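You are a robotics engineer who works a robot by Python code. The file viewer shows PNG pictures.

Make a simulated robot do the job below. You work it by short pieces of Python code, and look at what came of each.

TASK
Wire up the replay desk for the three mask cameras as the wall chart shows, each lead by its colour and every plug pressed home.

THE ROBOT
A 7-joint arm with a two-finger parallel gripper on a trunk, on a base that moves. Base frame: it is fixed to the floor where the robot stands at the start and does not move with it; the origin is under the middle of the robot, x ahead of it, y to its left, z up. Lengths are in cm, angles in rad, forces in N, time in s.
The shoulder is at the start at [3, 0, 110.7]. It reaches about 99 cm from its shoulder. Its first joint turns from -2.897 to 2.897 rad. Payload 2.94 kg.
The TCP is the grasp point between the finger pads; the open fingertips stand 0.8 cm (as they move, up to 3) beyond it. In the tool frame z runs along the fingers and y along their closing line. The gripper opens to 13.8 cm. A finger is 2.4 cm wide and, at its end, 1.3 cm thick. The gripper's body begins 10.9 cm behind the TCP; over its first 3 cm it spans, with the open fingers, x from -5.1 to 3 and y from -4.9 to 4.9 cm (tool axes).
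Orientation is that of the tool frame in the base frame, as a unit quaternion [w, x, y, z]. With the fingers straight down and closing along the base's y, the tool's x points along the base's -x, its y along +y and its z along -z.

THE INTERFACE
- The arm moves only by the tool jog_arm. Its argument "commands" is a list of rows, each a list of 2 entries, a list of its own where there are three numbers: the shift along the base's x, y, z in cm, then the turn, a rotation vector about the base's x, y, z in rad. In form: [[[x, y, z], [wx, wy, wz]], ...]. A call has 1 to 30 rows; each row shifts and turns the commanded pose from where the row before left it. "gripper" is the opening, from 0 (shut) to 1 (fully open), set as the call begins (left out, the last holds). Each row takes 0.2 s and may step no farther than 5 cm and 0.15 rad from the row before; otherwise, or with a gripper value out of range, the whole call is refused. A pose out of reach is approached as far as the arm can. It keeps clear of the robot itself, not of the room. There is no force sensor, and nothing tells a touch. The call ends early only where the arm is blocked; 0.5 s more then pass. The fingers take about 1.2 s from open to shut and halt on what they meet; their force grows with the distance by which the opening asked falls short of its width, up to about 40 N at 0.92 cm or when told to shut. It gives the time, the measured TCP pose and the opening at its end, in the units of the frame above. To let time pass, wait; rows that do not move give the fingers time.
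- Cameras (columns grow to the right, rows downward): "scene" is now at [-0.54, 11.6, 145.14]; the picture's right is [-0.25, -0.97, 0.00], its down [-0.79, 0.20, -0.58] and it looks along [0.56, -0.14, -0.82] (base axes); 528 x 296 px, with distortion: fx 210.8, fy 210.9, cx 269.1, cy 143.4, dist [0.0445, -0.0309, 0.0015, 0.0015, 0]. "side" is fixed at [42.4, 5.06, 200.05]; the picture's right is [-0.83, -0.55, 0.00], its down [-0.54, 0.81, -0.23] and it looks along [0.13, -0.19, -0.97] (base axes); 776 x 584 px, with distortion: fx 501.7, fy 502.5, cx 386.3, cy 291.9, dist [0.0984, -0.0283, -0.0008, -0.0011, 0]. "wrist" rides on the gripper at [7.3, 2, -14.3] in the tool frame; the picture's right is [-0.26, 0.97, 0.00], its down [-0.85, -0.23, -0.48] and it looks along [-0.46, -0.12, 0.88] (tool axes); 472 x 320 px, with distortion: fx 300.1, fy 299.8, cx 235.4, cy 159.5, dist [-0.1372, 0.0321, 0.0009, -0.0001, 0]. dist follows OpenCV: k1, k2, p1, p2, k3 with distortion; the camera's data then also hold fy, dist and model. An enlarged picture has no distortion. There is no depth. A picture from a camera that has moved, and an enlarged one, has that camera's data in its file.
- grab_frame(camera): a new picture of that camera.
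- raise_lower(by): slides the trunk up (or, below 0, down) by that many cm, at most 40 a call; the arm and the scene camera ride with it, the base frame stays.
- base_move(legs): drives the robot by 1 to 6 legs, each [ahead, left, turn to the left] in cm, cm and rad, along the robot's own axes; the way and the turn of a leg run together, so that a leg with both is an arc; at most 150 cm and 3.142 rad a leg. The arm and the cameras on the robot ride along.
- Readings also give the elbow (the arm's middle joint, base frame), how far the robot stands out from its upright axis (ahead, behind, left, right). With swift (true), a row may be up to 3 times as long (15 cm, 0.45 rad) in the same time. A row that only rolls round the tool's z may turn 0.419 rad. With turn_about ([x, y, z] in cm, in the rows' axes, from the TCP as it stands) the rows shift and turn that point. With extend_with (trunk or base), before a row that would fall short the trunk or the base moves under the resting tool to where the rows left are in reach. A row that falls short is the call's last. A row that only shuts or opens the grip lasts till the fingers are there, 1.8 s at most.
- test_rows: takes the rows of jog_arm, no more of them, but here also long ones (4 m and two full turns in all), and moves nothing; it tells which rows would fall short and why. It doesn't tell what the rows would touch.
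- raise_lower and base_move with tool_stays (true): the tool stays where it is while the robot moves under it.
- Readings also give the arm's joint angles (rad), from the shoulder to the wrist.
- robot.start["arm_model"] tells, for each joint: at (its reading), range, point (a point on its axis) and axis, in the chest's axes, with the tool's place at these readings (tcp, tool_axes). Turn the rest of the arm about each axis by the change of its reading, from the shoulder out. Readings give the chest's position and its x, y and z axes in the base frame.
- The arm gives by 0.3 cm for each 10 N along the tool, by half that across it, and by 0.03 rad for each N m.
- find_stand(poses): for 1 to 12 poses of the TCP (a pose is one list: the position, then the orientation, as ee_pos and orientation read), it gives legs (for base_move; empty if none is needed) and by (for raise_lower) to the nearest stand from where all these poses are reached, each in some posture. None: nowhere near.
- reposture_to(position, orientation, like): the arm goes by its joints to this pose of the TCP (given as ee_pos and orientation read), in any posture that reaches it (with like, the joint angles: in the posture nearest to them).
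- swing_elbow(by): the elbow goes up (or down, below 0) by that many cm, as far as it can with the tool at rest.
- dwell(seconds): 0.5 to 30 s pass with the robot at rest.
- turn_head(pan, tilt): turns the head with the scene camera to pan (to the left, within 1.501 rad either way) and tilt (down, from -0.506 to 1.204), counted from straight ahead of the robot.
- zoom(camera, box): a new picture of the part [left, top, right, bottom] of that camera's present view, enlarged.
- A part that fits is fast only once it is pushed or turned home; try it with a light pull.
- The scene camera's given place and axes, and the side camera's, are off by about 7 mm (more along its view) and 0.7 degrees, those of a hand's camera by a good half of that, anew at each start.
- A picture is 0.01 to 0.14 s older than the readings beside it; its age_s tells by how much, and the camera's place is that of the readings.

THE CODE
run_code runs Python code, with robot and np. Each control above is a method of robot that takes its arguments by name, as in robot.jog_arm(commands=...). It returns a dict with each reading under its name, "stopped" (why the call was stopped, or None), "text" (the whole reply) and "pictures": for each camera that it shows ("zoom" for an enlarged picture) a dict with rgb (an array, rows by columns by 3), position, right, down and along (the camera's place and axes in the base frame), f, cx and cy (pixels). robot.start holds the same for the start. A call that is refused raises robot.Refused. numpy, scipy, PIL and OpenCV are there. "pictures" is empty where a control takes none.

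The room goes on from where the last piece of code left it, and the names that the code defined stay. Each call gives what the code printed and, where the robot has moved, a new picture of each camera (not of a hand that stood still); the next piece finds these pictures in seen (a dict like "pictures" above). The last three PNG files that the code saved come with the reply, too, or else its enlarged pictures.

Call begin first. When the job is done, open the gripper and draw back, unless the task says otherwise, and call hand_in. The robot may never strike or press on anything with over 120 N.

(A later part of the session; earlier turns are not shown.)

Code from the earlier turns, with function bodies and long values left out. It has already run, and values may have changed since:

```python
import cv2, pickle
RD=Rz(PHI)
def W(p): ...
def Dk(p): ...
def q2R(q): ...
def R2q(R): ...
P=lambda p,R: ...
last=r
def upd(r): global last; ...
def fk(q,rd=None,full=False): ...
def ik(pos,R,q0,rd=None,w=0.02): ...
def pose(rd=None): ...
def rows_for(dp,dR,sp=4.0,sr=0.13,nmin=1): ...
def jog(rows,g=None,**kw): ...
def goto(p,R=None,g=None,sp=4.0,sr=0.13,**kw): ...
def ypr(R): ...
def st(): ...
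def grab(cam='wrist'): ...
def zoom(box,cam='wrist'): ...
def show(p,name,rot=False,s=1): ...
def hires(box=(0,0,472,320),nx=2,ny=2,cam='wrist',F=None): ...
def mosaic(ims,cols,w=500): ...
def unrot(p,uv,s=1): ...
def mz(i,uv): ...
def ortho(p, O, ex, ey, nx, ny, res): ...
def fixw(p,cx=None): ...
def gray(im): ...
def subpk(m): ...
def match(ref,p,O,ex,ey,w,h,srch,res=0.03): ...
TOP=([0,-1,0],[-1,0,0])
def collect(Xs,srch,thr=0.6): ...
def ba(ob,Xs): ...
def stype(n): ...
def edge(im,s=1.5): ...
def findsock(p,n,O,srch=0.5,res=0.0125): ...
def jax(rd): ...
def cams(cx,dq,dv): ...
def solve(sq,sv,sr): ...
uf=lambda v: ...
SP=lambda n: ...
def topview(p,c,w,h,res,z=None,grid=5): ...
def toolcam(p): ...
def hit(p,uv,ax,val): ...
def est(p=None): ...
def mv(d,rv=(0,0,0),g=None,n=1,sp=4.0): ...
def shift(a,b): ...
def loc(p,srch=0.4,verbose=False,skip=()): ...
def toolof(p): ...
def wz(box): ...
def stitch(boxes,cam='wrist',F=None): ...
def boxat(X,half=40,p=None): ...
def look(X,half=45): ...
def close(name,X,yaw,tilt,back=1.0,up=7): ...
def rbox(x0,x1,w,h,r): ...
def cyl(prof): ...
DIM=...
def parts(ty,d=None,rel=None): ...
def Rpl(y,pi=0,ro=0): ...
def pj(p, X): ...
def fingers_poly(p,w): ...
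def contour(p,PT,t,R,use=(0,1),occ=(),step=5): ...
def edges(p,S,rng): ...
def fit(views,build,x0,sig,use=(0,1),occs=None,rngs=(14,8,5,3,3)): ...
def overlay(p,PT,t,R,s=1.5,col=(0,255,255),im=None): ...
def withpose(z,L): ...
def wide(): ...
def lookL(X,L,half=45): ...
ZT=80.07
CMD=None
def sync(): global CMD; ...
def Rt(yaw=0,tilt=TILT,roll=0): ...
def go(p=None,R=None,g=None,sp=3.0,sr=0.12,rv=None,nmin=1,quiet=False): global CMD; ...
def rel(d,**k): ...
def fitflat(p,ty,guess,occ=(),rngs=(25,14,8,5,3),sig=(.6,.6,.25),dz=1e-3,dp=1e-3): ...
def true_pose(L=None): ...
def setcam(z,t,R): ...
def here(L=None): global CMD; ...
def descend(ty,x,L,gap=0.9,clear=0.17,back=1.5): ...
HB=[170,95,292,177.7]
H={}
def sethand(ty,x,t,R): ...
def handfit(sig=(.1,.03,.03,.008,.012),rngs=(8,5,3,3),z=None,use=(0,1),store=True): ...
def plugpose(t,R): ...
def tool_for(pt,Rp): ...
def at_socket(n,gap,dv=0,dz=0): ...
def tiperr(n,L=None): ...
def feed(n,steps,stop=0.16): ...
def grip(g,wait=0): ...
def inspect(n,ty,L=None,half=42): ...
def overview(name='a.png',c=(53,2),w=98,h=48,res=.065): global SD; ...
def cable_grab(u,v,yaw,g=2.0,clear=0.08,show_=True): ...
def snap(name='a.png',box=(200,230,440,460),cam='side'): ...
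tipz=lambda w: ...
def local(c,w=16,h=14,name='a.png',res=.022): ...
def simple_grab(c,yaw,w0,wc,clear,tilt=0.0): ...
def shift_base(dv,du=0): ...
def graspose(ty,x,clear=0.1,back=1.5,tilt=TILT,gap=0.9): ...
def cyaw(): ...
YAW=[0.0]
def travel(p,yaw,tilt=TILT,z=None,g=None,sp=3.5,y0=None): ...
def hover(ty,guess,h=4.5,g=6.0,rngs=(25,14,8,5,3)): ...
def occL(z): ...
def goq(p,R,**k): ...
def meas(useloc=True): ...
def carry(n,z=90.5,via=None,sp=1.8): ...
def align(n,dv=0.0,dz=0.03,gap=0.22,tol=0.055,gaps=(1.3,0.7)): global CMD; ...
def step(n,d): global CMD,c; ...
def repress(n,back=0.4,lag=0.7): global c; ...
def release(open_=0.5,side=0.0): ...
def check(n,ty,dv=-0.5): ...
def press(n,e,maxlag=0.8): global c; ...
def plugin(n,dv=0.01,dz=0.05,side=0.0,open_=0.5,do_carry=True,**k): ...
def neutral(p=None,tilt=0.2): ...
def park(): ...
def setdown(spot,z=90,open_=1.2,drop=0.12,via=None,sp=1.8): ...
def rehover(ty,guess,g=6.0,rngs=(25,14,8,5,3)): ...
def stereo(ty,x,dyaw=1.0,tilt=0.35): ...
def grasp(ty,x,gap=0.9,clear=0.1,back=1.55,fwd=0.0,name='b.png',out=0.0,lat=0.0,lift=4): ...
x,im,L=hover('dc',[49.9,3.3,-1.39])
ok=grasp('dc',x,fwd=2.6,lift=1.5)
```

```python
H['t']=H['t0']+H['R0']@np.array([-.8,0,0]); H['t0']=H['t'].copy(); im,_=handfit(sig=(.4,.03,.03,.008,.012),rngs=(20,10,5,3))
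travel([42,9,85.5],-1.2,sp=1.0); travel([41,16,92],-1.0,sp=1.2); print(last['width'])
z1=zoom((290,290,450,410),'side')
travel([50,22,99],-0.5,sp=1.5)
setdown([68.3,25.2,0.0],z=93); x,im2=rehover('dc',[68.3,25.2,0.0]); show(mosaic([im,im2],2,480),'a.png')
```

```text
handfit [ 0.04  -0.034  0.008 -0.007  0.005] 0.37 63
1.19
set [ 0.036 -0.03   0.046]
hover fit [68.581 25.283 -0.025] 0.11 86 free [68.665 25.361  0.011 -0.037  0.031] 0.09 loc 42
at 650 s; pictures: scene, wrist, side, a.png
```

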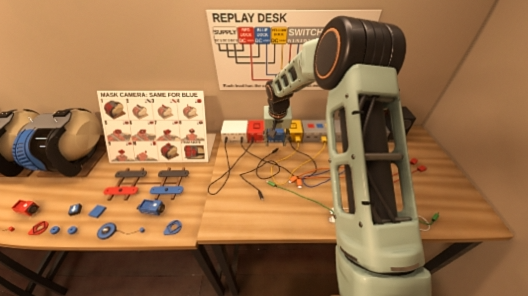

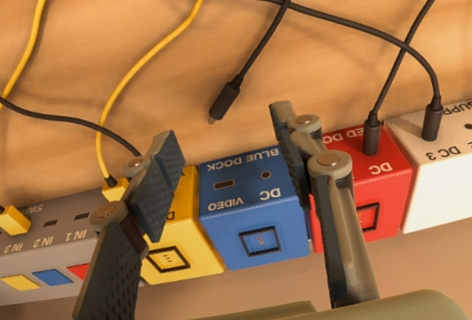

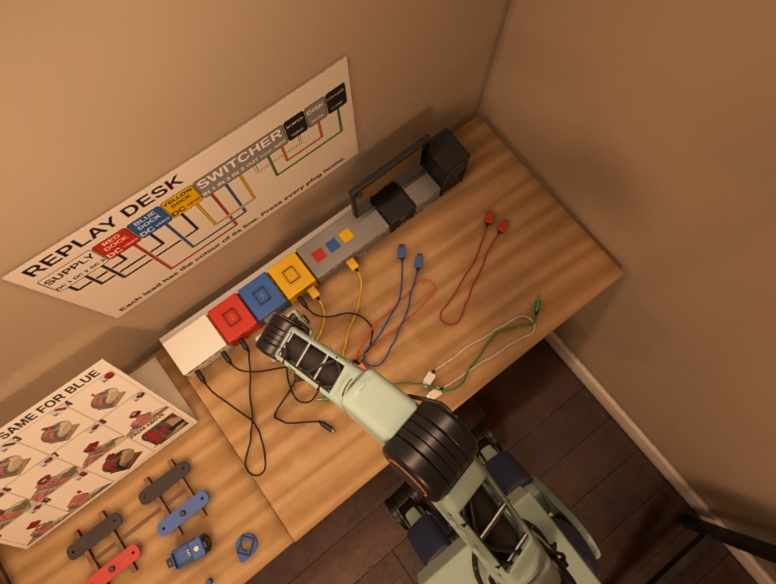

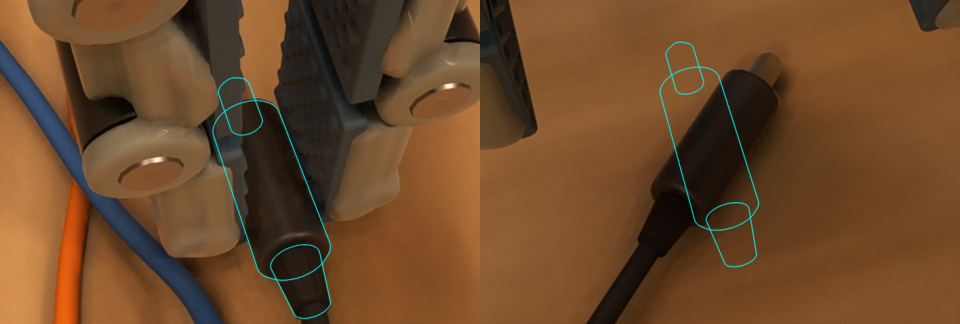

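```python
def colmask(im,col):
    f=im.astype(np.float32)+1; r,g,b=f[...,0],f[...,1],f[...,2]; v=f.max(2); med=np.median(v[v>3])
    if col=='black': m=(v<0.62*med)&(r/g<1.62)&(r/b<2.6)|(v<0.4*med)
    elif col=='blue': m=b>r
    elif col=='green': m=g>r
    elif col=='red': m=(r/g>3.0)&(v>0.45*med)
    elif col=='orange': m=(r/g>2.05)&(r/b>5)&(v>0.9*med)
    elif col=='yellow': m=(r/b>7)&(r/g<1.9)
    elif col=='white': m=(b/r>0.47)&(v>1.0*med)
    return (m&(v>3)).astype(np.float32)
def coarse(z,ty,col,guess,rad=2.5,dy=1.2):
    res=.04;d=DIM[ty];c=np.array(guess[:2])-d['L']/2*np.array([np.cos(guess[2]),np.sin(guess[2])]);n=int((2*rad+5)/res)|1
    M=colmask(ortho(z,[c[0],c[1],ZT+d['H']/2],*TOP,n,n,res),col);k=int(5/res)|1
    gv,gu=np.meshgrid(-(np.arange(k)-k//2)*res,-(np.arange(k)-k//2)*res);best=None
    for y in guess[2]+np.arange(-dy,dy+.01,.05):
        a=gu*np.cos(y)+gv*np.sin(y);b=-gu*np.sin(y)+gv*np.cos(y)
        ins=(abs(a)<d['L']/2)&(abs(b)<d['W']/2);ring=(a<d['L']/2+.7)&(a>-d['L']/2-.7)&(abs(b)<d['W']/2+.6)&~ins&~((a<0)&(abs(b)<.4))
        T=(ins/ins.sum()-ring/ring.sum()).astype(np.float32);m=cv2.matchTemplate(M,T,cv2.TM_CCORR);i,j,sc=subpk(m)
        if best is None or sc>best[0]: best=(sc,c[0]-(j-(m.shape[0]-1)/2)*res,c[1]-(i-(m.shape[1]-1)/2)*res,y)
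    sc,u,v,y=best;print('coarse %.2f'%sc,end=' ');return [u+d['L']/2*np.cos(y),v+d['L']/2*np.sin(y),y]
COL=['black']
def lookplug(ty,guess,t,Rr,rad=2.5,dy=1.2,half=70):
    c=np.array([guess[0],guess[1],ZT+.6])-1.4*np.array([np.cos(guess[2]),np.sin(guess[2]),0])
    z=setcam(zoom(boxat(c,half,setcam(grab(),t,Rr))),t,Rr); oc=[o for s,o in fingers_poly(z,last['width'])]
    g=coarse(z,ty,COL[0],guess,rad,dy); x,e,k,im=fitflat(z,ty,g,oc,rngs=(14,8,5,3)); print('fit',x[:3],round(e,2),k); return x[:3],im
def rehover(ty,guess,g=6.0,**k):
    p,R=graspose(ty,guess); travel(p+[0,0,4.5],guess[2],g=g,sp=2.5); t,Rr,n=meas(); return lookplug(ty,guess,t,Rr,**k)
def hover(ty,guess,g=6.0,**k):
    p,R=graspose(ty,guess)
    if CMD[0][2]<92: rel([0,0,93-CMD[0][2]])
    if not travel([p[0],p[1],96],guess[2],g=g): return None
    return rehover(ty,guess,g,**k)
def grasp(ty,x,gap=0.9,clear=0.1,back=1.55,fwd=0.0,name='b.png',out=0.0,lat=0.0,lift=4):
    p,R=graspose(ty,x,clear,back,gap=gap); ax=np.array([np.cos(x[2]),np.sin(x[2]),0]); ay=np.array([-ax[1],ax[0],0])
    travel(p+[0,0,4.5]+fwd*ax+lat*ay,x[2],g=DIM[ty]['W']+gap,sp=2)
    go(p+[0,0,1.5]+fwd*ax+lat*ay,R); t,Rr,n=meas(); z=setcam(zoom(HB),t,Rr)
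    x2=x
    if abs(fwd)<1.3: x2,e,k,im=fitflat(z,ty,x,occL(z),rngs=(12,6,4,3),sig=(.2,.2,.05)); print('low fit',x2[:3],round(e,2),k,'loc',n)
    p,R=graspose(ty,x2,clear,back,gap=gap); p=p+lat*ay
    if fwd: goq(p+fwd*ax,R,sp=.8)
    goq(p,R,sp=0.8); t,Rr,n=meas()
    if t[2]-p[2]>0.14: goq(p,R); t,Rr,n=meas()
    z=setcam(zoom(HB),t,Rr); g=coarse(z,ty,COL[0],x2,1.2,.3); moved=np.linalg.norm(np.array(g[:2])-x2[:2])
    x3,e,k,im0=fitflat(z,ty,x2 if moved<.3 else g,occL(z),rngs=(14,8,4,3,3),sig=(.2,.2,.05),dz=.015 if n>=6 else .04,dp=.005); print('moved %.2f'%moved,'grasp fit',x3,round(e,2),k,'err',t-p,'loc',n)
    w=grip(0,.5)
    H.clear(); pt=np.array([x3[0],x3[1],ZT+DIM[ty]['H']/2+x3[3]]); Rp=Rpl(x3[2],x3[4]); th,Rh=Rr.T@(pt-t),Rr.T@Rp
    ang=np.arctan2(Rh[2,0],-Rh[0,0]); th[1]=-0.08
    Rh=np.array([[-np.cos(ang),0,np.sin(ang)],[0,1,0],[-np.sin(ang),0,-np.cos(ang)]]).T
    margin=(th-np.array([-1.2,0,tipz(w)]))@Rh[:,0]
    H.update(ty=ty,t=th,R=Rh,t0=th.copy(),R0=Rh.copy()); print('width',w,'in hand',th,'angle %.3f'%ang,'margin %.2f'%margin)
    if out: rel(out*ax+[0,0,.3],sp=1)
    rel([0,0,lift],sp=1.3); im2,z2=handfit(store=True); dev=np.linalg.norm(H['t']-H['t0'])
    show(mosaic([im0,im2],2,480),name); return bool(abs(w-DIM[ty]['W'])<0.2 and margin>.15 and dev<.15)
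t,Rr,n=meas(); x,im=lookplug('dc',[68.3,24.3,-.7],t,Rr); x,im=rehover('dc',x); show(im,'a.png')
ok=grasp('dc',x,out=-1.0); print(ok)
```

```text
coarse 0.89 fit [68.131 24.186 -0.793] 0.25 74
coarse 0.90 fit [68.137 24.179 -0.766] 0.33 71
low fit [68.166 24.192 -0.762] 0.45 59 loc 29
coarse 0.43 moved 0.42 grasp fit [68.189 24.182 -0.755 -0.003 -0.001] 0.37 66 err [-0.052 -0.057 -0.164] loc 23
width 1.2 in hand [-1.608 -0.08   2.949] angle 0.251 margin 0.43
handfit [ 0.011 -0.02  -0.002  0.003 -0.004] 0.27 51
True
at 659 s; pictures: scene, wrist, side, a.png, b.png
```

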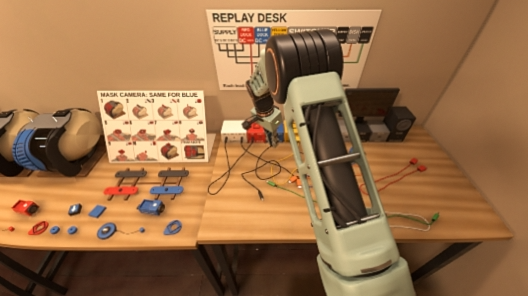

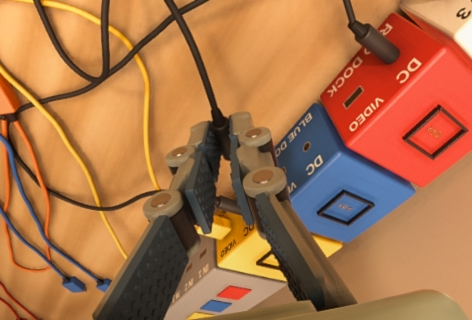

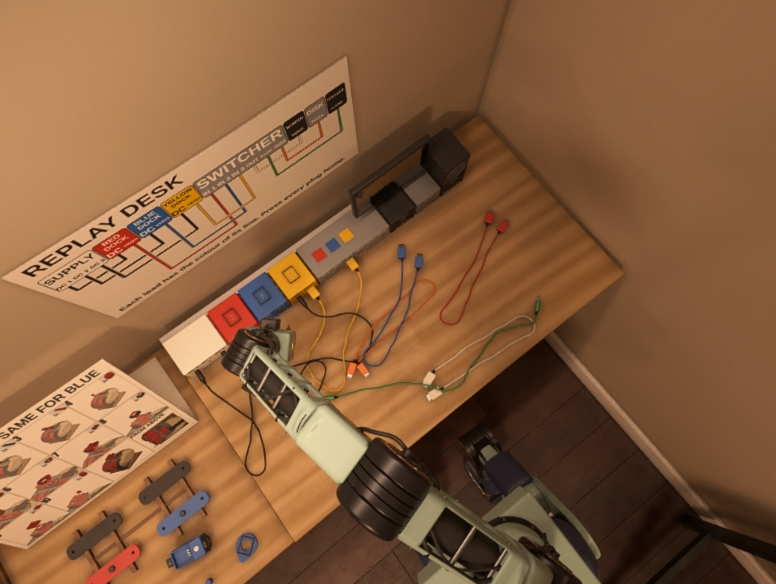

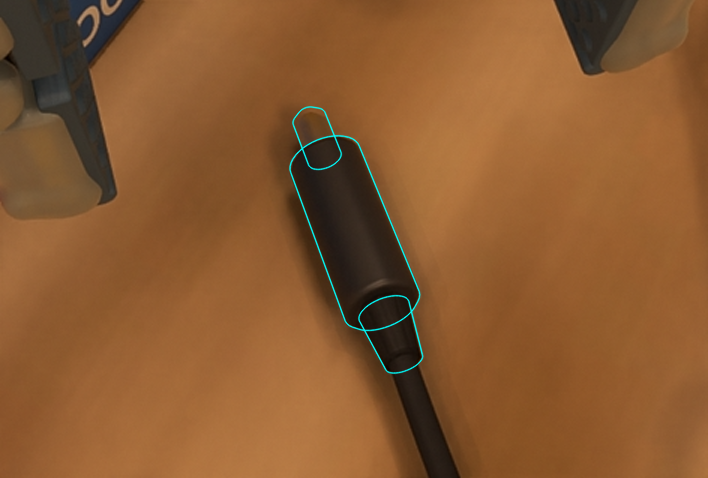

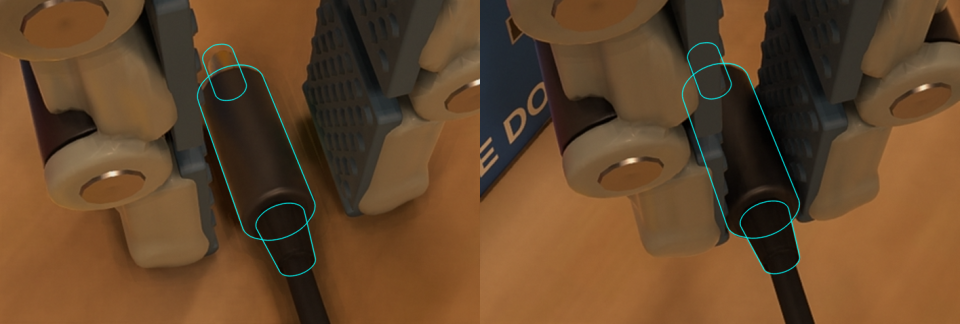

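```python
ok=plugin('BDC',dz=0.05,z=88); print(ok)
if ok:
    neutral()
    for yaw in (3.43,-2.85):
        p,R=graspose('dc',[43.7,30.2,yaw]); q,e=ik(W(p),RD@R,np.array([-.3,.6,0,1.7,0,1.0,-np.sign(yaw)*2.8])); print(yaw,q,round(e,3))
```

```text
handfit [ 0.011 -0.029  0.004 -0.    -0.003] 0.41 51
 tip [-2.515  0.056  0.183] ang [-0.004  0.001 -0.001] n 40
 tip [-1.195 -0.054  0.033] ang [-0.005 -0.003 -0.002] n 34
 tip [-0.683  0.021  0.104] ang [-0.005 -0.003 -0.002] n 35
 tip [-0.33   0.012  0.024] ang [-0.005 -0.003 -0.002] n 34
 cmd 0.20 tip [0.138 0.003 0.117] lag 0.06 ang [-0.005 -0.002 -0.003] 
 cmd 0.40 tip [0.28  0.005 0.114] lag 0.12 ang [-0.006 -0.    -0.004] 
 cmd 0.70 tip [0.418 0.001 0.115] lag 0.28 ang [-0.005  0.    -0.003] 
 cmd 1.00 tip [0.519 0.    0.113] lag 0.48 ang [-0.006  0.003 -0.003] 
 cmd 1.30 tip [ 0.6   -0.001  0.111] lag 0.70 ang [-0.005  0.009 -0.002] 
 cmd 1.60 tip [ 0.955 -0.006  0.087] lag 0.64 ang [-0.004  0.007 -0.002] 
 cmd 1.80 tip [ 0.959 -0.005  0.085] lag 0.84 ang [-0.005  0.01  -0.001] 
home
 cmd 0.96 tip [ 0.96  -0.006  0.094] lag -0.00 ang [-0.002 -0.005 -0.001] 
handfit [ 0.017 -0.023  0.001  0.003 -0.003] 0.37 51
BDC body front vs face [ 0.037  0.013  0.     0.003 -0.003] 0.43 99
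True
3.43 [-0.198  0.745  0.192  1.739 -0.145  0.924 -2.982] 0.0
-2.85 [-0.562  0.758 -0.293  1.739  0.254  0.938  2.982] 0.0
at 679 s; pictures: scene, wrist, side, a.png
```

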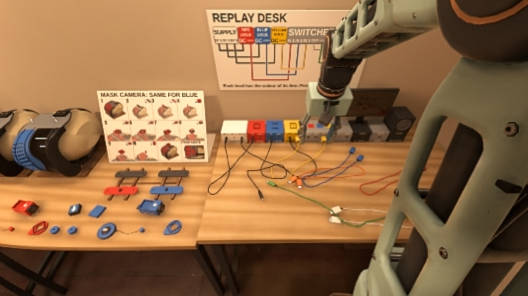

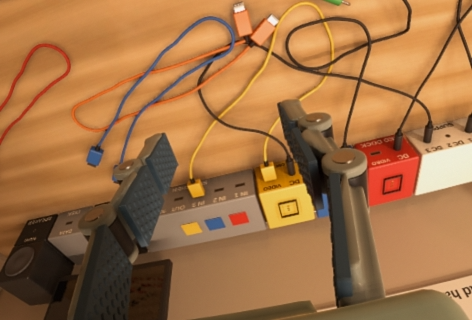

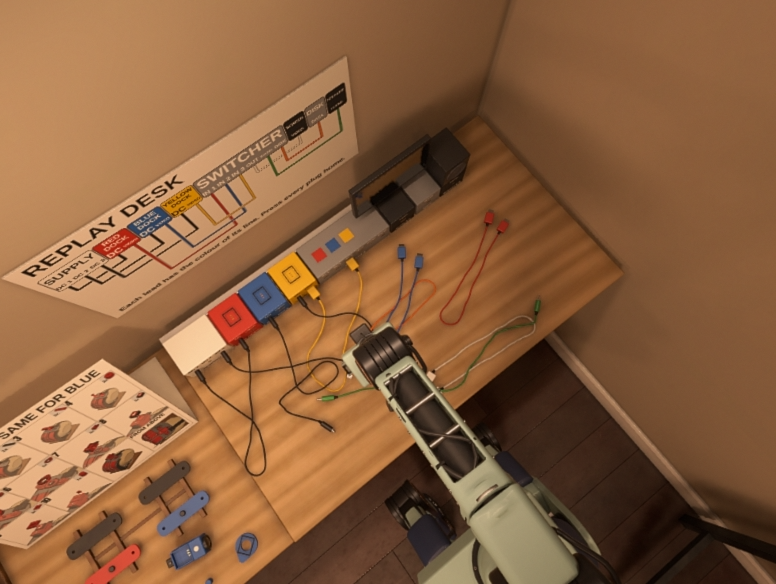

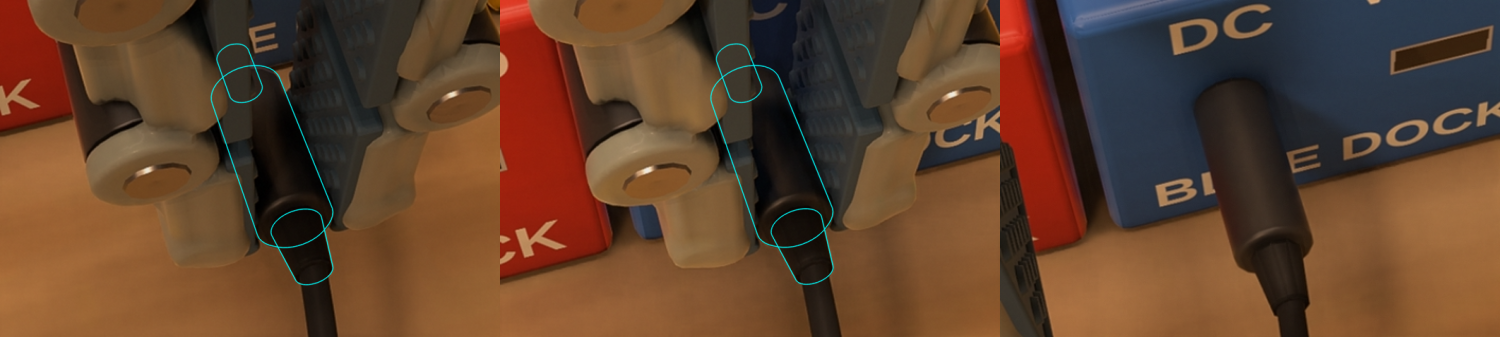

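```python
r=hover('dc',[43.7,30.2,-2.85]); st()
if r: x,im=r; show(im,'a.png')
```

```text
coarse 0.75 fit [43.606 30.657 -2.796] 0.23 71
t 687.2 uvz [45.675 30.821 87.67 ] yaw,tilt,roll [-2.843, 0.251, 0.004] w 5.95 q [-0.745, 0.719, -0.539, 1.744, 0.389, 1.052, 2.868] chest [  0.937  16.119 110.52 ]
at 687 s; pictures: scene, wrist, side, a.png
```

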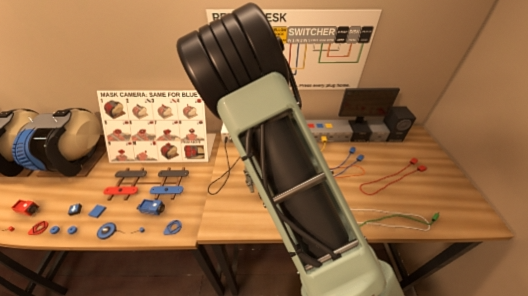

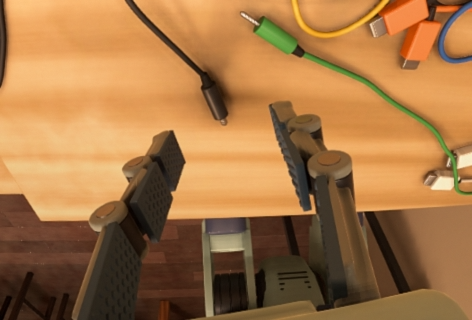

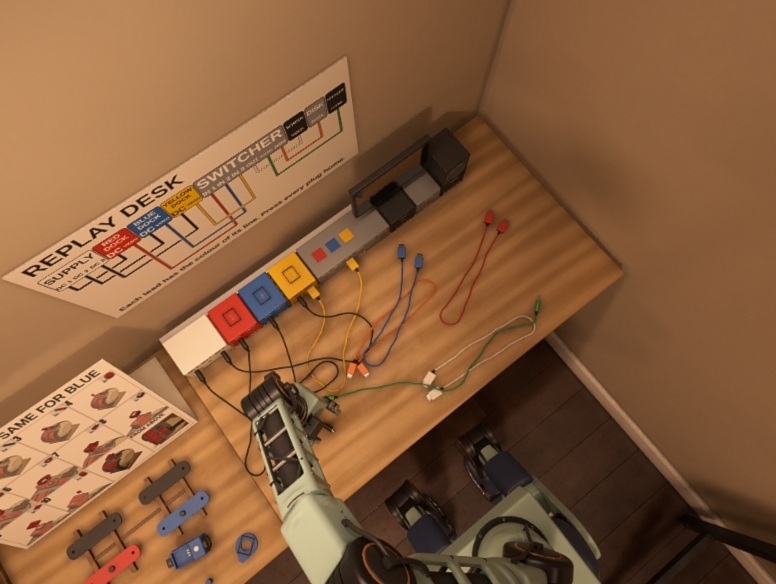

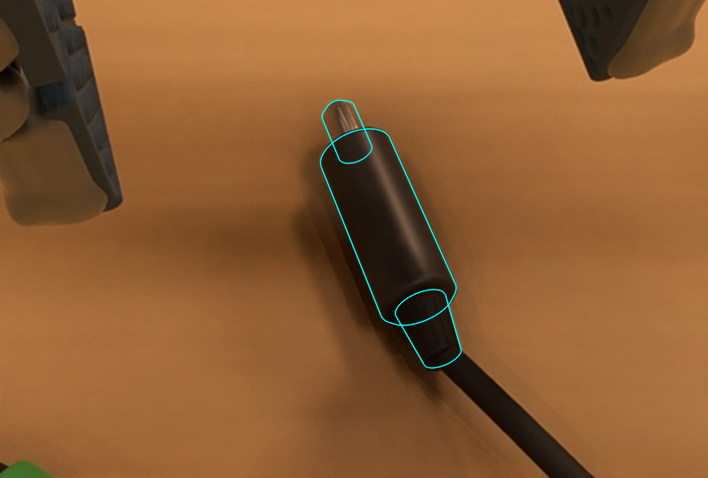

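```python
if grasp('dc',x):
    ok=plugin('DC2',dz=0.05,z=91,via=[([48,40,92],-1.4)]); print(ok)
    if ok: park(); overview('c.png')
```

```text
low fit [43.725 30.617 -2.79 ] 0.39 58 loc 0
coarse 0.42 moved 1.82 grasp fit [42.493 31.991 -2.894  0.011 -0.   ] 0.36 86 err [ 0.186 -0.11   0.08 ] loc 0
width 1.17 in hand [-2.316 -0.08   3.355] angle 0.249 margin 1.22
handfit [-0.331 -0.028 -0.011  0.001  0.008] 0.17 43
at 693 s; pictures: scene, wrist, side, b.png
```

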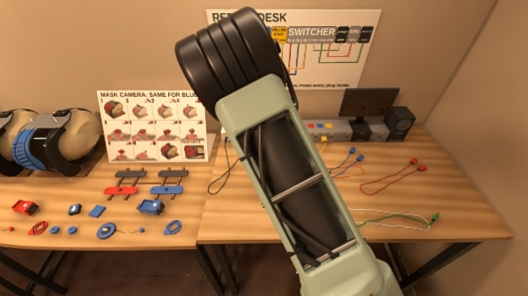

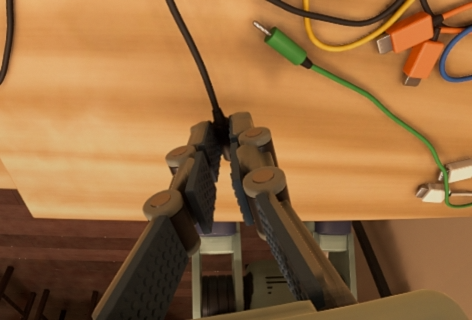

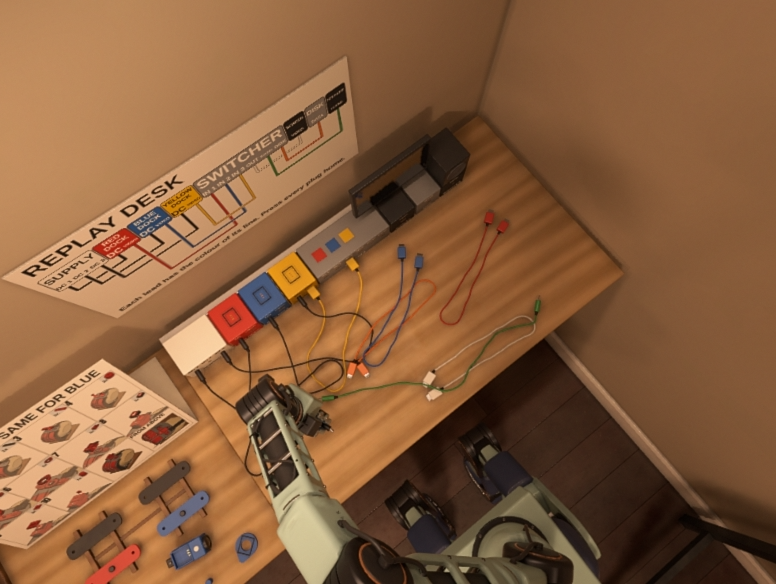

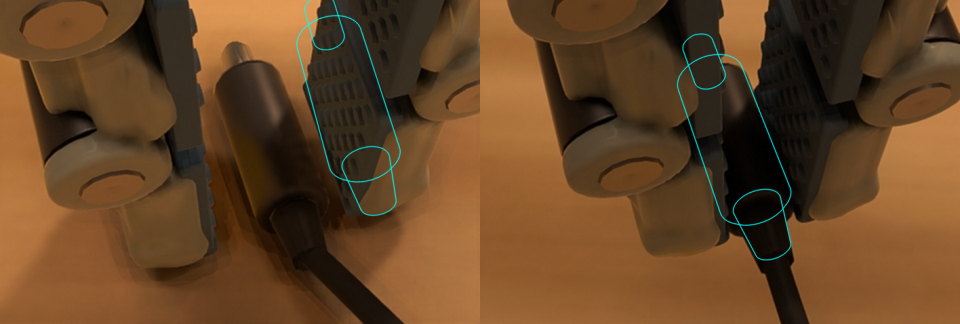

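```python
H['t0']=H['t0']+H['R0']@np.array([-.6,0,0]); im,_=handfit(sig=(.4,.03,.03,.008,.012),rngs=(16,10,5,3,3)); print(H['t'])
H['t0']=H['t0']+H['R0'][:,0]*((H['t']-H['t0'])@H['R0'][:,0]); im,_=handfit(); show(im,'b.png')
_coarse=coarse
def coarse(z,ty,col,guess,rad=2.5,dy=1.2):
    if col=='black' and rad<2: print('(no coarse)',end=' '); return list(guess[:3])
    return _coarse(z,ty,col,guess,rad,dy)
```

```text
handfit [ 0.001 -0.017 -0.001 -0.004  0.004] 0.3 49
[-1.735 -0.097  3.209]
handfit [-0.    -0.018 -0.001 -0.004  0.004] 0.33 49
at 693 s; pictures: b.png
```

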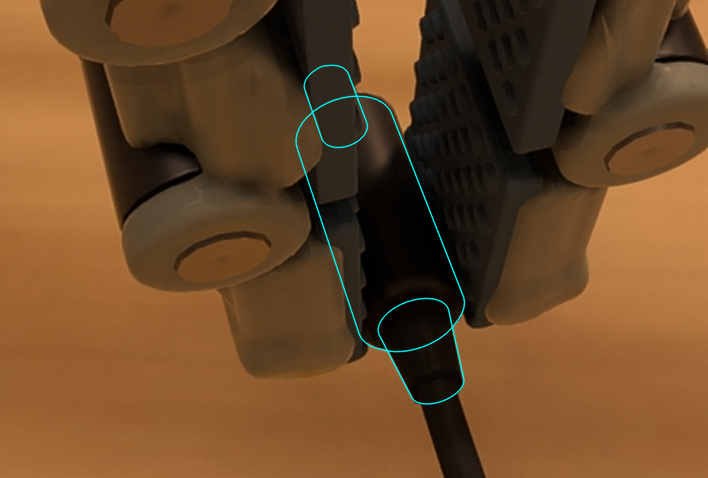

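```python
ok=plugin('DC2',dz=0.05,z=91,via=[([48,40,92],-1.4)]); print(ok)
if ok: park(); overview('c.png')
```

```text
handfit [-0.006 -0.029  0.009 -0.009  0.003] 0.4 47
 tip [-2.301  0.126  0.192] ang [-0.007 -0.001 -0.011] n 27
 tip [-1.439 -0.076  0.029] ang [ 0.001 -0.002 -0.002] n 25
 tip [-0.741  0.012  0.02 ] ang [ 0.001 -0.001 -0.002] n 25
 tip [-0.174  0.004  0.021] ang [ 0.001 -0.002 -0.002] n 23
 cmd 0.20 tip [0.028 0.04  0.048] lag 0.17 ang [ 0.001  0.001 -0.002] 
 cmd 0.40 tip [0.151 0.036 0.046] lag 0.25 ang [ 0.002  0.003 -0.001] 
 cmd 0.70 tip [0.28  0.031 0.029] lag 0.42 ang [ 0.002  0.004 -0.001] 
 cmd 1.00 tip [0.398 0.027 0.025] lag 0.60 ang [ 0.001  0.012 -0.002] 
 cmd 1.30 tip [0.752 0.023 0.024] lag 0.55 ang [ 0.002  0.011 -0.002] 
 cmd 1.50 tip [0.869 0.023 0.02 ] lag 0.63 ang [ 0.002  0.01  -0.001] 
 cmd 1.70 tip [ 0.879  0.017 -0.004] lag 0.82 ang [ 0.001  0.013 -0.001] 
home
 cmd 0.88 tip [ 0.874  0.012 -0.002] lag 0.01 ang [ 0.005 -0.     0.001] 
handfit [ 0.005 -0.03   0.006 -0.008  0.005] 0.4 47
DC2 body front vs face [-0.024  0.013  0.     0.008  0.007] 0.2 102
True
at 718 s; pictures: scene, wrist, side, a.png, c.png
```

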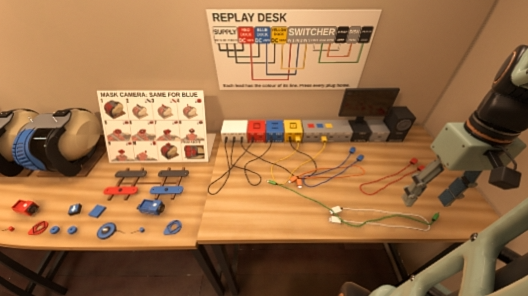

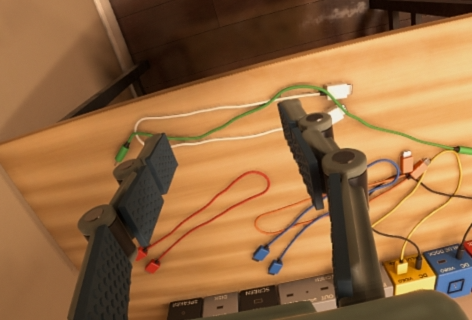

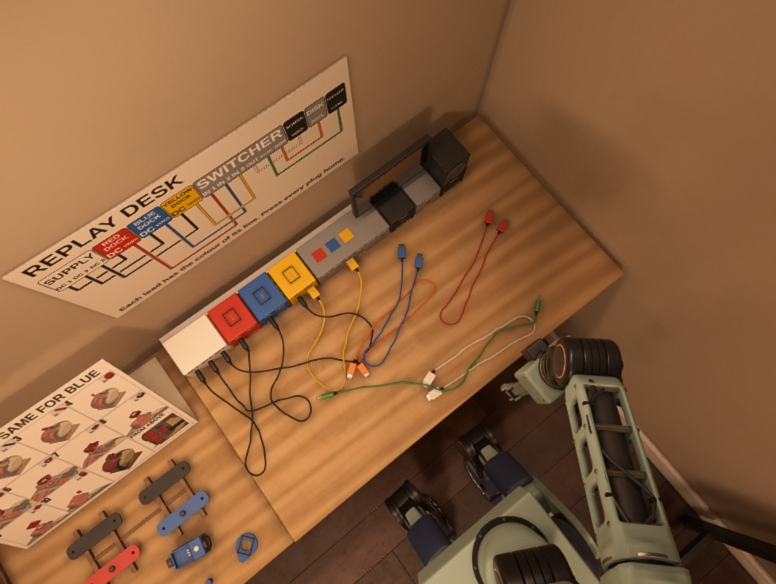

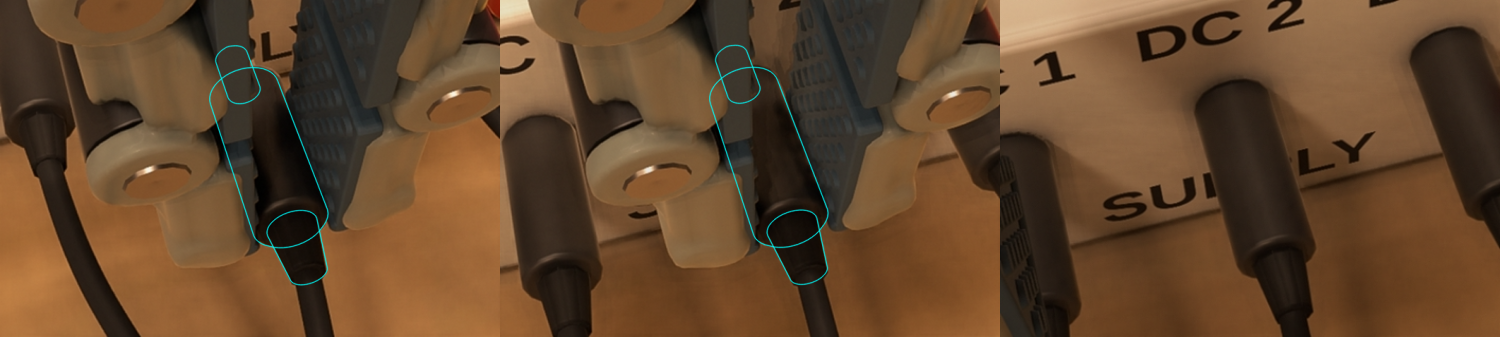

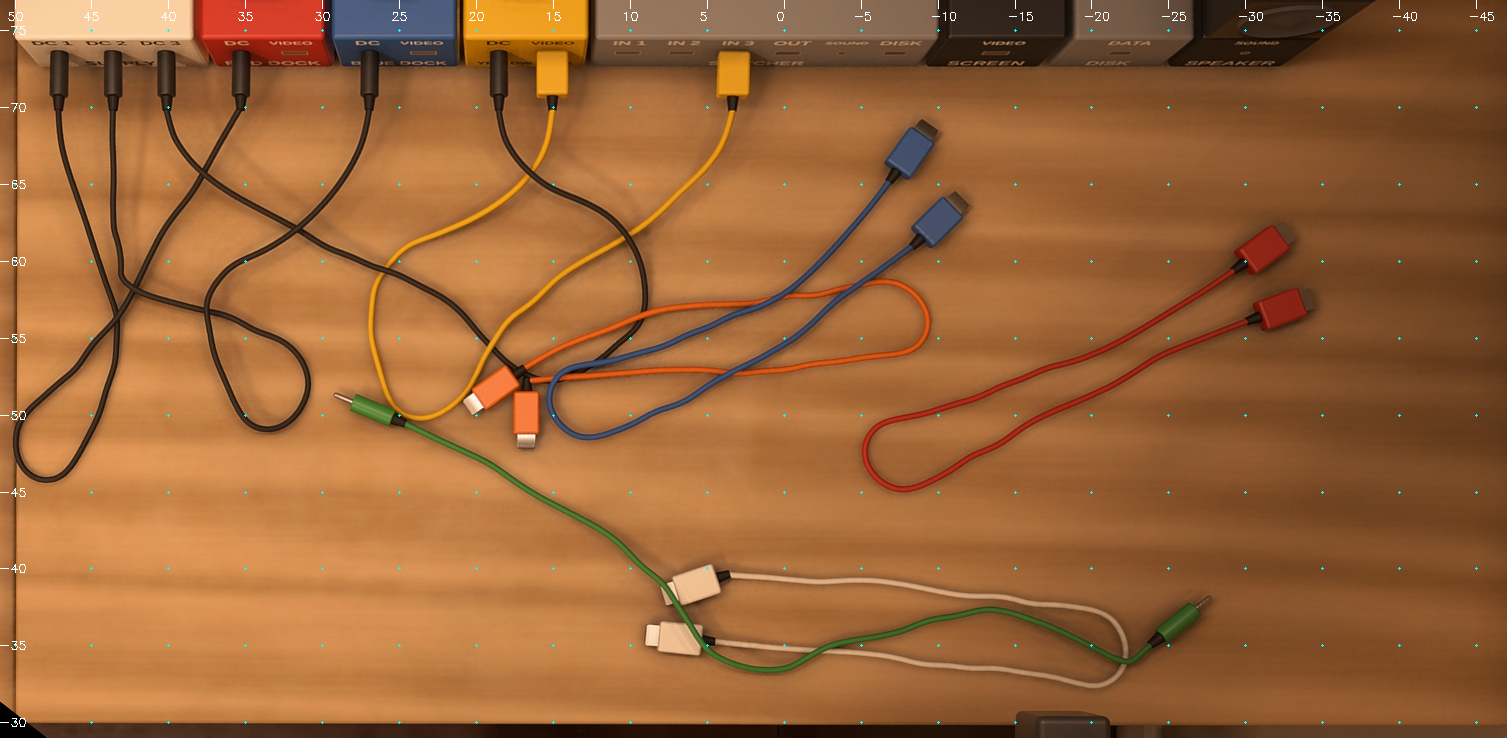

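```python
COL[0]='orange'
travel([52,17,96],0,-0.15,g=8); go([52,17,90.5],Rt(0,-0.15)); t,Rr,n=meas()
c=np.array([50.8,17.5,80.5]); V1=setcam(zoom(boxat(c,62,setcam(grab(),t,Rr))),t,Rr)
show(topview(V1,(50.8,17.3),10,8,.012,z=ZT+.9,grid=1),'a.png')
travel([50,21,91],-1.1,0.3); t,Rr,n=meas(); V2=setcam(zoom(boxat(c,62,setcam(grab(),t,Rr))),t,Rr)
g=_coarse(V1,'usb','orange',[48.9,16.8,3.14],1.0,.3); print(g)
def b1(x,i):
    d=dict(DIM['usb'],L=x[6],W=x[7],H=x[8],T=x[9])
    return parts('usb',d),np.array([x[0],x[1],ZT+d['H']/2])+(x[3:6] if i else 0),Rpl(x[2],x[10])
x,e,k=fit([V1,V2],b1,g+[0,0,0,2.8,1.6,.9,1.1,0],[.5,.5,.2,.1,.1,.03,.3,.3,.3,.3,.05],use=(0,2),rngs=(16,10,6,4,3,3)); print(x,e,k)
show(mosaic([overlay(p,*b1(x,i))[::-1,::-1] for i,p in enumerate([V1,V2])],2,650),'b.png')
```

```text
coarse 0.84 [np.float64(48.74427799582975), np.float64(16.852453366881548), np.float64(3.09)]
[48.801 16.788  3.133 -0.17   0.073  0.006  2.74   1.685  1.099  0.891  0.001] 0.18468882904421843 167
at 725 s; pictures: scene, wrist, side, a.png, b.png
```

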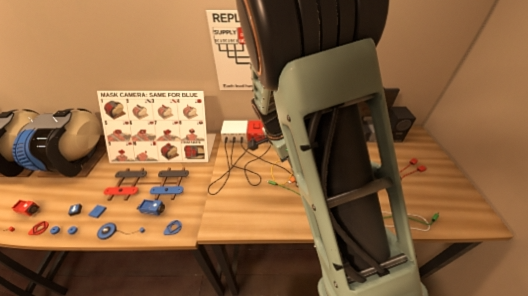

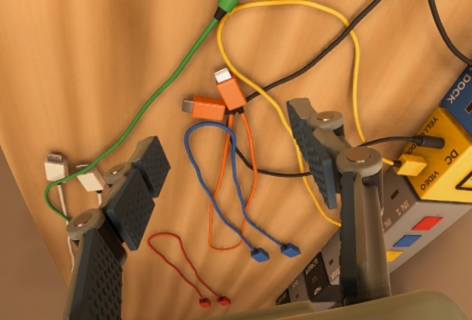

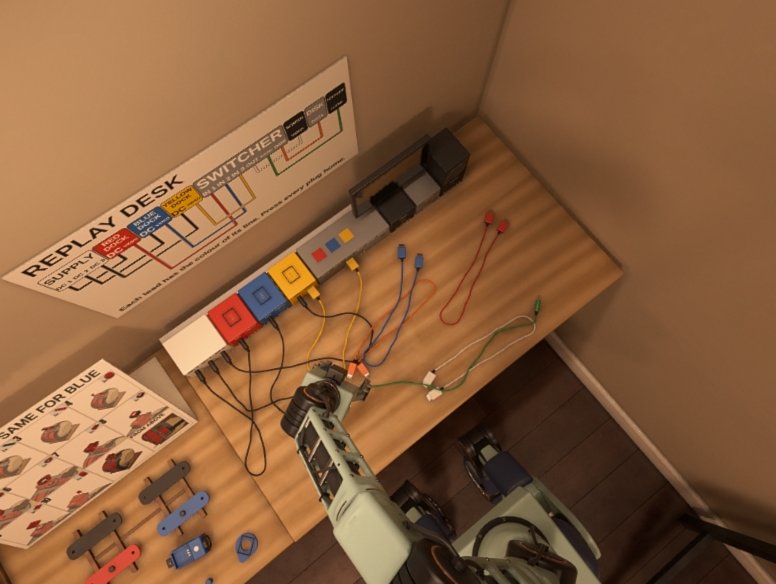

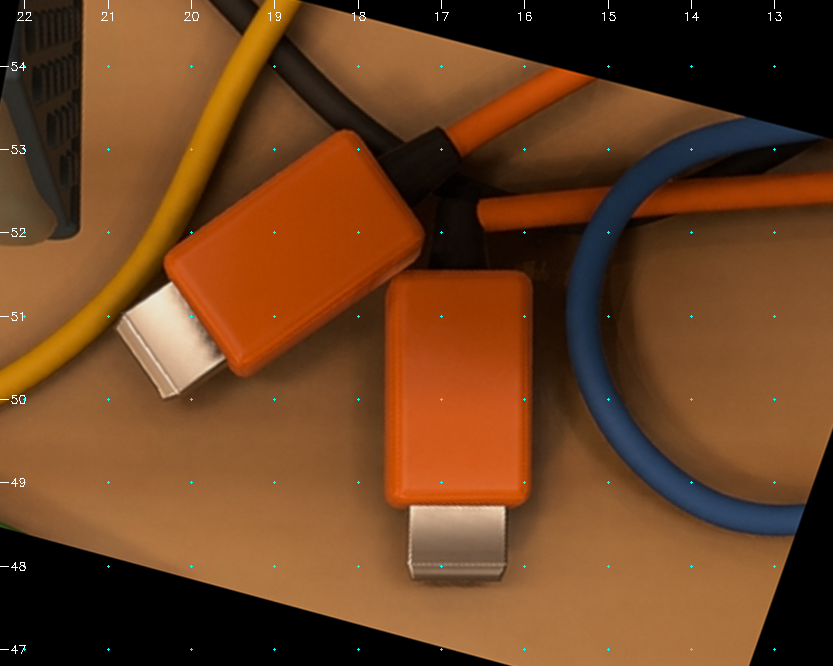

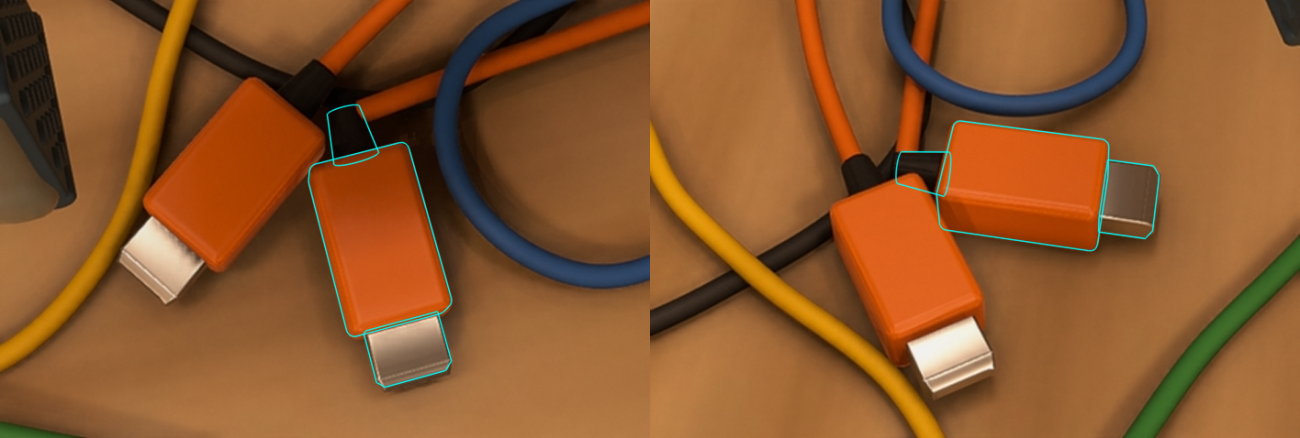

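```python
DIM['usb'].update(L=2.76,W=1.69,H=1.13,T=.89)
def simple_grab(c,yaw,w0,wc,clear):
    R=Rt(yaw,0); p=np.array([c[0],c[1],ZT+clear])-R@np.array([0,-.09,tipz(wc)])
    travel(p+[0,0,5],yaw,0,g=w0,sp=2.5); go(p+[0,0,1.3],R); meas(); goq(p,R,sp=.7); t,Rr,n=meas(); print('err',t-p)
    w=grip(0,.5); print('width',w); return t[2] if abs(w-wc)<.2 else None
def simple_put(c,yaw,z,w,zc=88,via=None):
    rel([0,0,zc-CMD[0][2]],sp=1.2)
    for q,y in via or []: travel(q,y,0,sp=1.3)
    travel([c[0],c[1],zc],yaw,0,sp=1.3); go([c[0],c[1],z+1.2],sp=1.2); meas(); goq([c[0],c[1],z+.08],CMD[1],sp=.6); meas(); grip(w,.8); rel([0,0,6],sp=2)
zg=simple_grab([48.95,16.8],0.0,2.35,1.69,0.5)
if zg:
    simple_put([37,21],-1.2,zg,3.0,zc=86.5)
    travel([50,19,91],0,-.1,g=7); t,Rr,n=meas(); x,im=lookplug('usb',[50.9,19.85,2.15],t,Rr,half=80); show(im,'a.png')
```

```text
err [ 0.246 -0.089  0.048]
width 1.73
coarse 0.97 fit [49.636 19.817  2.335] 0.54 57
at 744 s; pictures: scene, wrist, side, a.png
```

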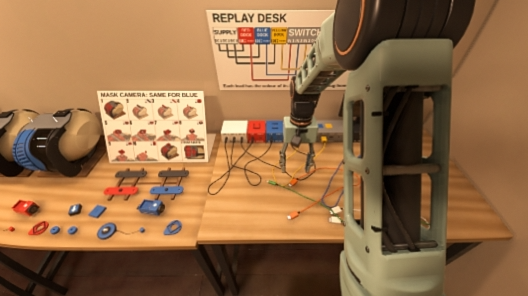

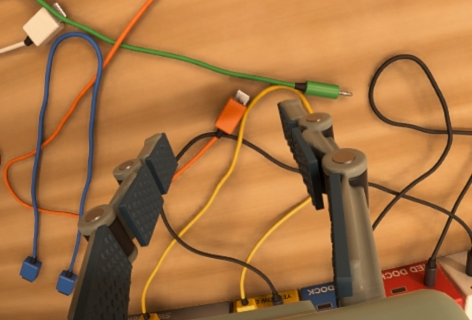

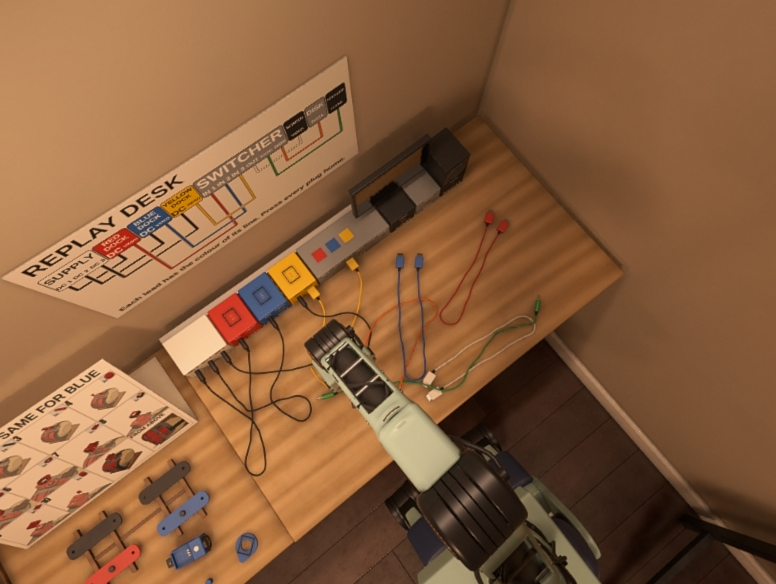

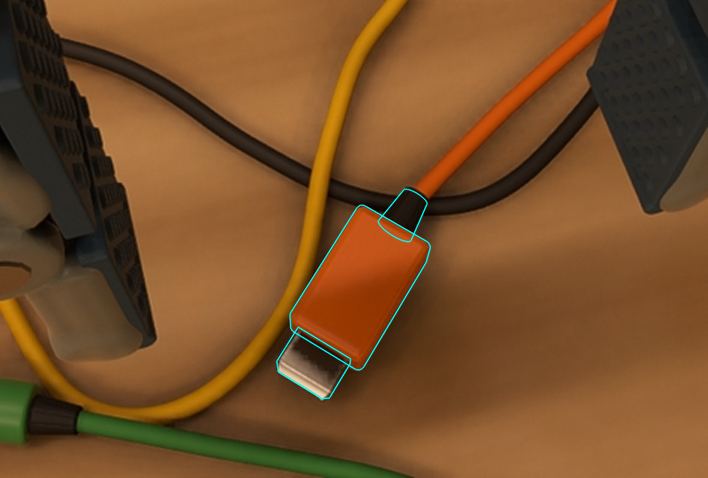

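```python
cc=x[:2]-1.25*np.array([np.cos(x[2]),np.sin(x[2])])
zg=simple_grab(cc,x[2]-np.pi,2.4,1.69,0.52)
if zg: simple_put([42,26],-1.2,zg,3.0,zc=86.5)
park(); overview('a.png',c=(52,0),w=76,h=46,res=.055)
```

```text
err [0.02  0.068 0.004]
width 1.69
at 764 s; pictures: scene, wrist, side, a.png
```

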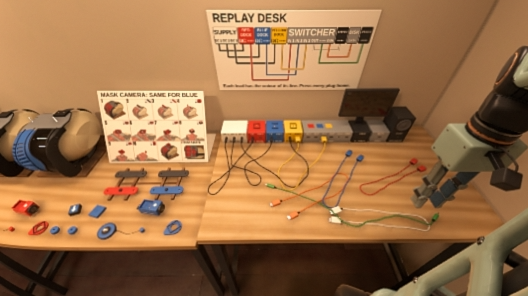

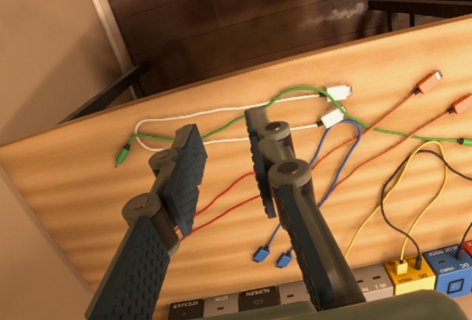

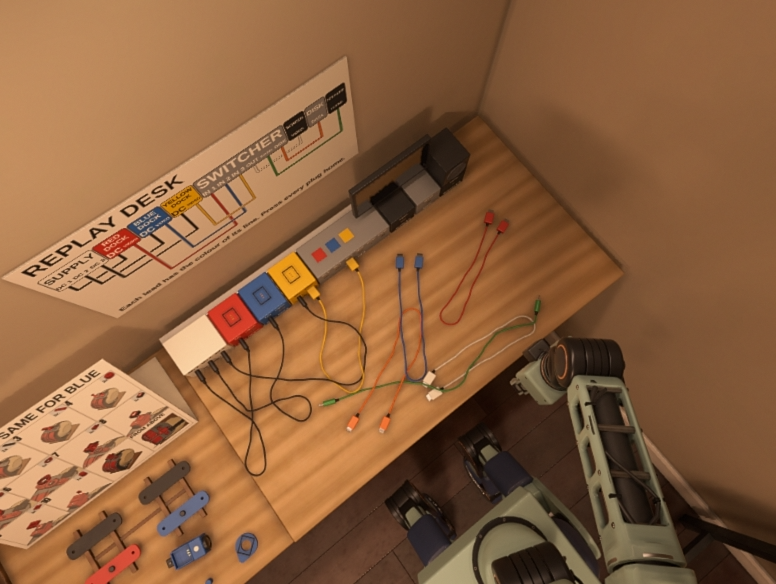

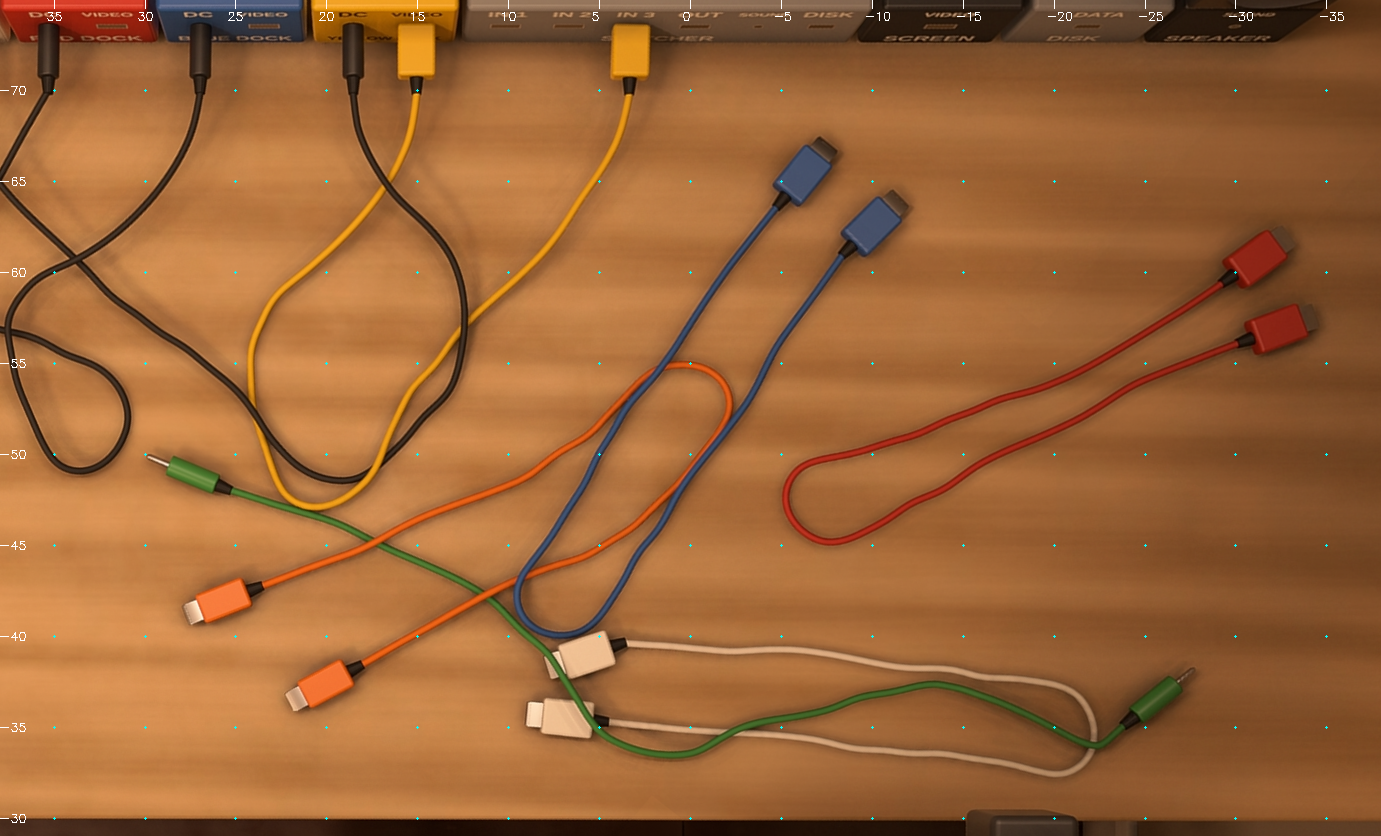

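```python
COL[0]='blue'
x,im=hover('hdmi',[66.3,-7.0,-0.65]); show(im,'c.png')
if grasp('hdmi',x):
    print(plugin('BV',dz=0.05,z=90.5))
```

```text
coarse 0.90 fit [66.346 -7.018 -0.692] 0.52 81
low fit [66.36  -7.007 -0.686] 0.29 78 loc 28
coarse 0.87 moved 0.40 grasp fit [66.359 -7.001 -0.684 -0.005  0.   ] 0.15 78 err [-0.151 -0.11   0.013] loc 25
width 2.02 in hand [-1.585 -0.08   3.213] angle 0.248 margin 0.45
handfit [ 0.004  0.018 -0.017  0.006 -0.001] 0.36 69
handfit [ 0.001  0.009 -0.01   0.002 -0.001] 0.28 69
 tip [-2.588  0.006  0.287] ang [-0.002 -0.005 -0.008] n 33
 tip [-1.348  0.029 -0.067] ang [-0.003 -0.005  0.001] n 32
 tip [-0.643  0.016  0.062] ang [-0.002 -0.005  0.001] n 32
 tip [-0.117 -0.102  0.073] ang [-0.003 -0.005  0.   ] n 31
 tip [-0.124 -0.008 -0.036] ang [-0.002 -0.005  0.001] n 31
 tip [-0.118  0.092  0.064] ang [-0.002 -0.005  0.001] n 32
 tip [-0.122  0.092  0.061] ang [-0.002 -0.005  0.001] n 32
 tip [-0.121 -0.011  0.058] ang [-0.002 -0.005  0.001] n 30
 cmd 0.20 tip [ 0.038 -0.007  0.033] lag 0.16 ang [-0.003 -0.002  0.001] 
 cmd 0.40 tip [ 0.168 -0.004  0.03 ] lag 0.23 ang [-0.002 -0.001  0.001] 
 cmd 0.70 tip [0.225 0.002 0.033] lag 0.48 ang [-0.003  0.003  0.001] 
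 cmd 1.00 tip [0.372 0.016 0.031] lag 0.63 ang [-0.001  0.008  0.002] 
 cmd 1.30 tip [0.468 0.014 0.031] lag 0.83 ang [-0.001  0.014  0.002] 
lag limit
 cmd 0.47 tip [0.471 0.015 0.036] lag -0.00 ang [-0.    -0.006  0.003] 
handfit [ 0.005  0.003 -0.008  0.001 -0.   ] 0.25 69
False
at 791 s; pictures: scene, wrist, side, c.png, b.png, a.png
```

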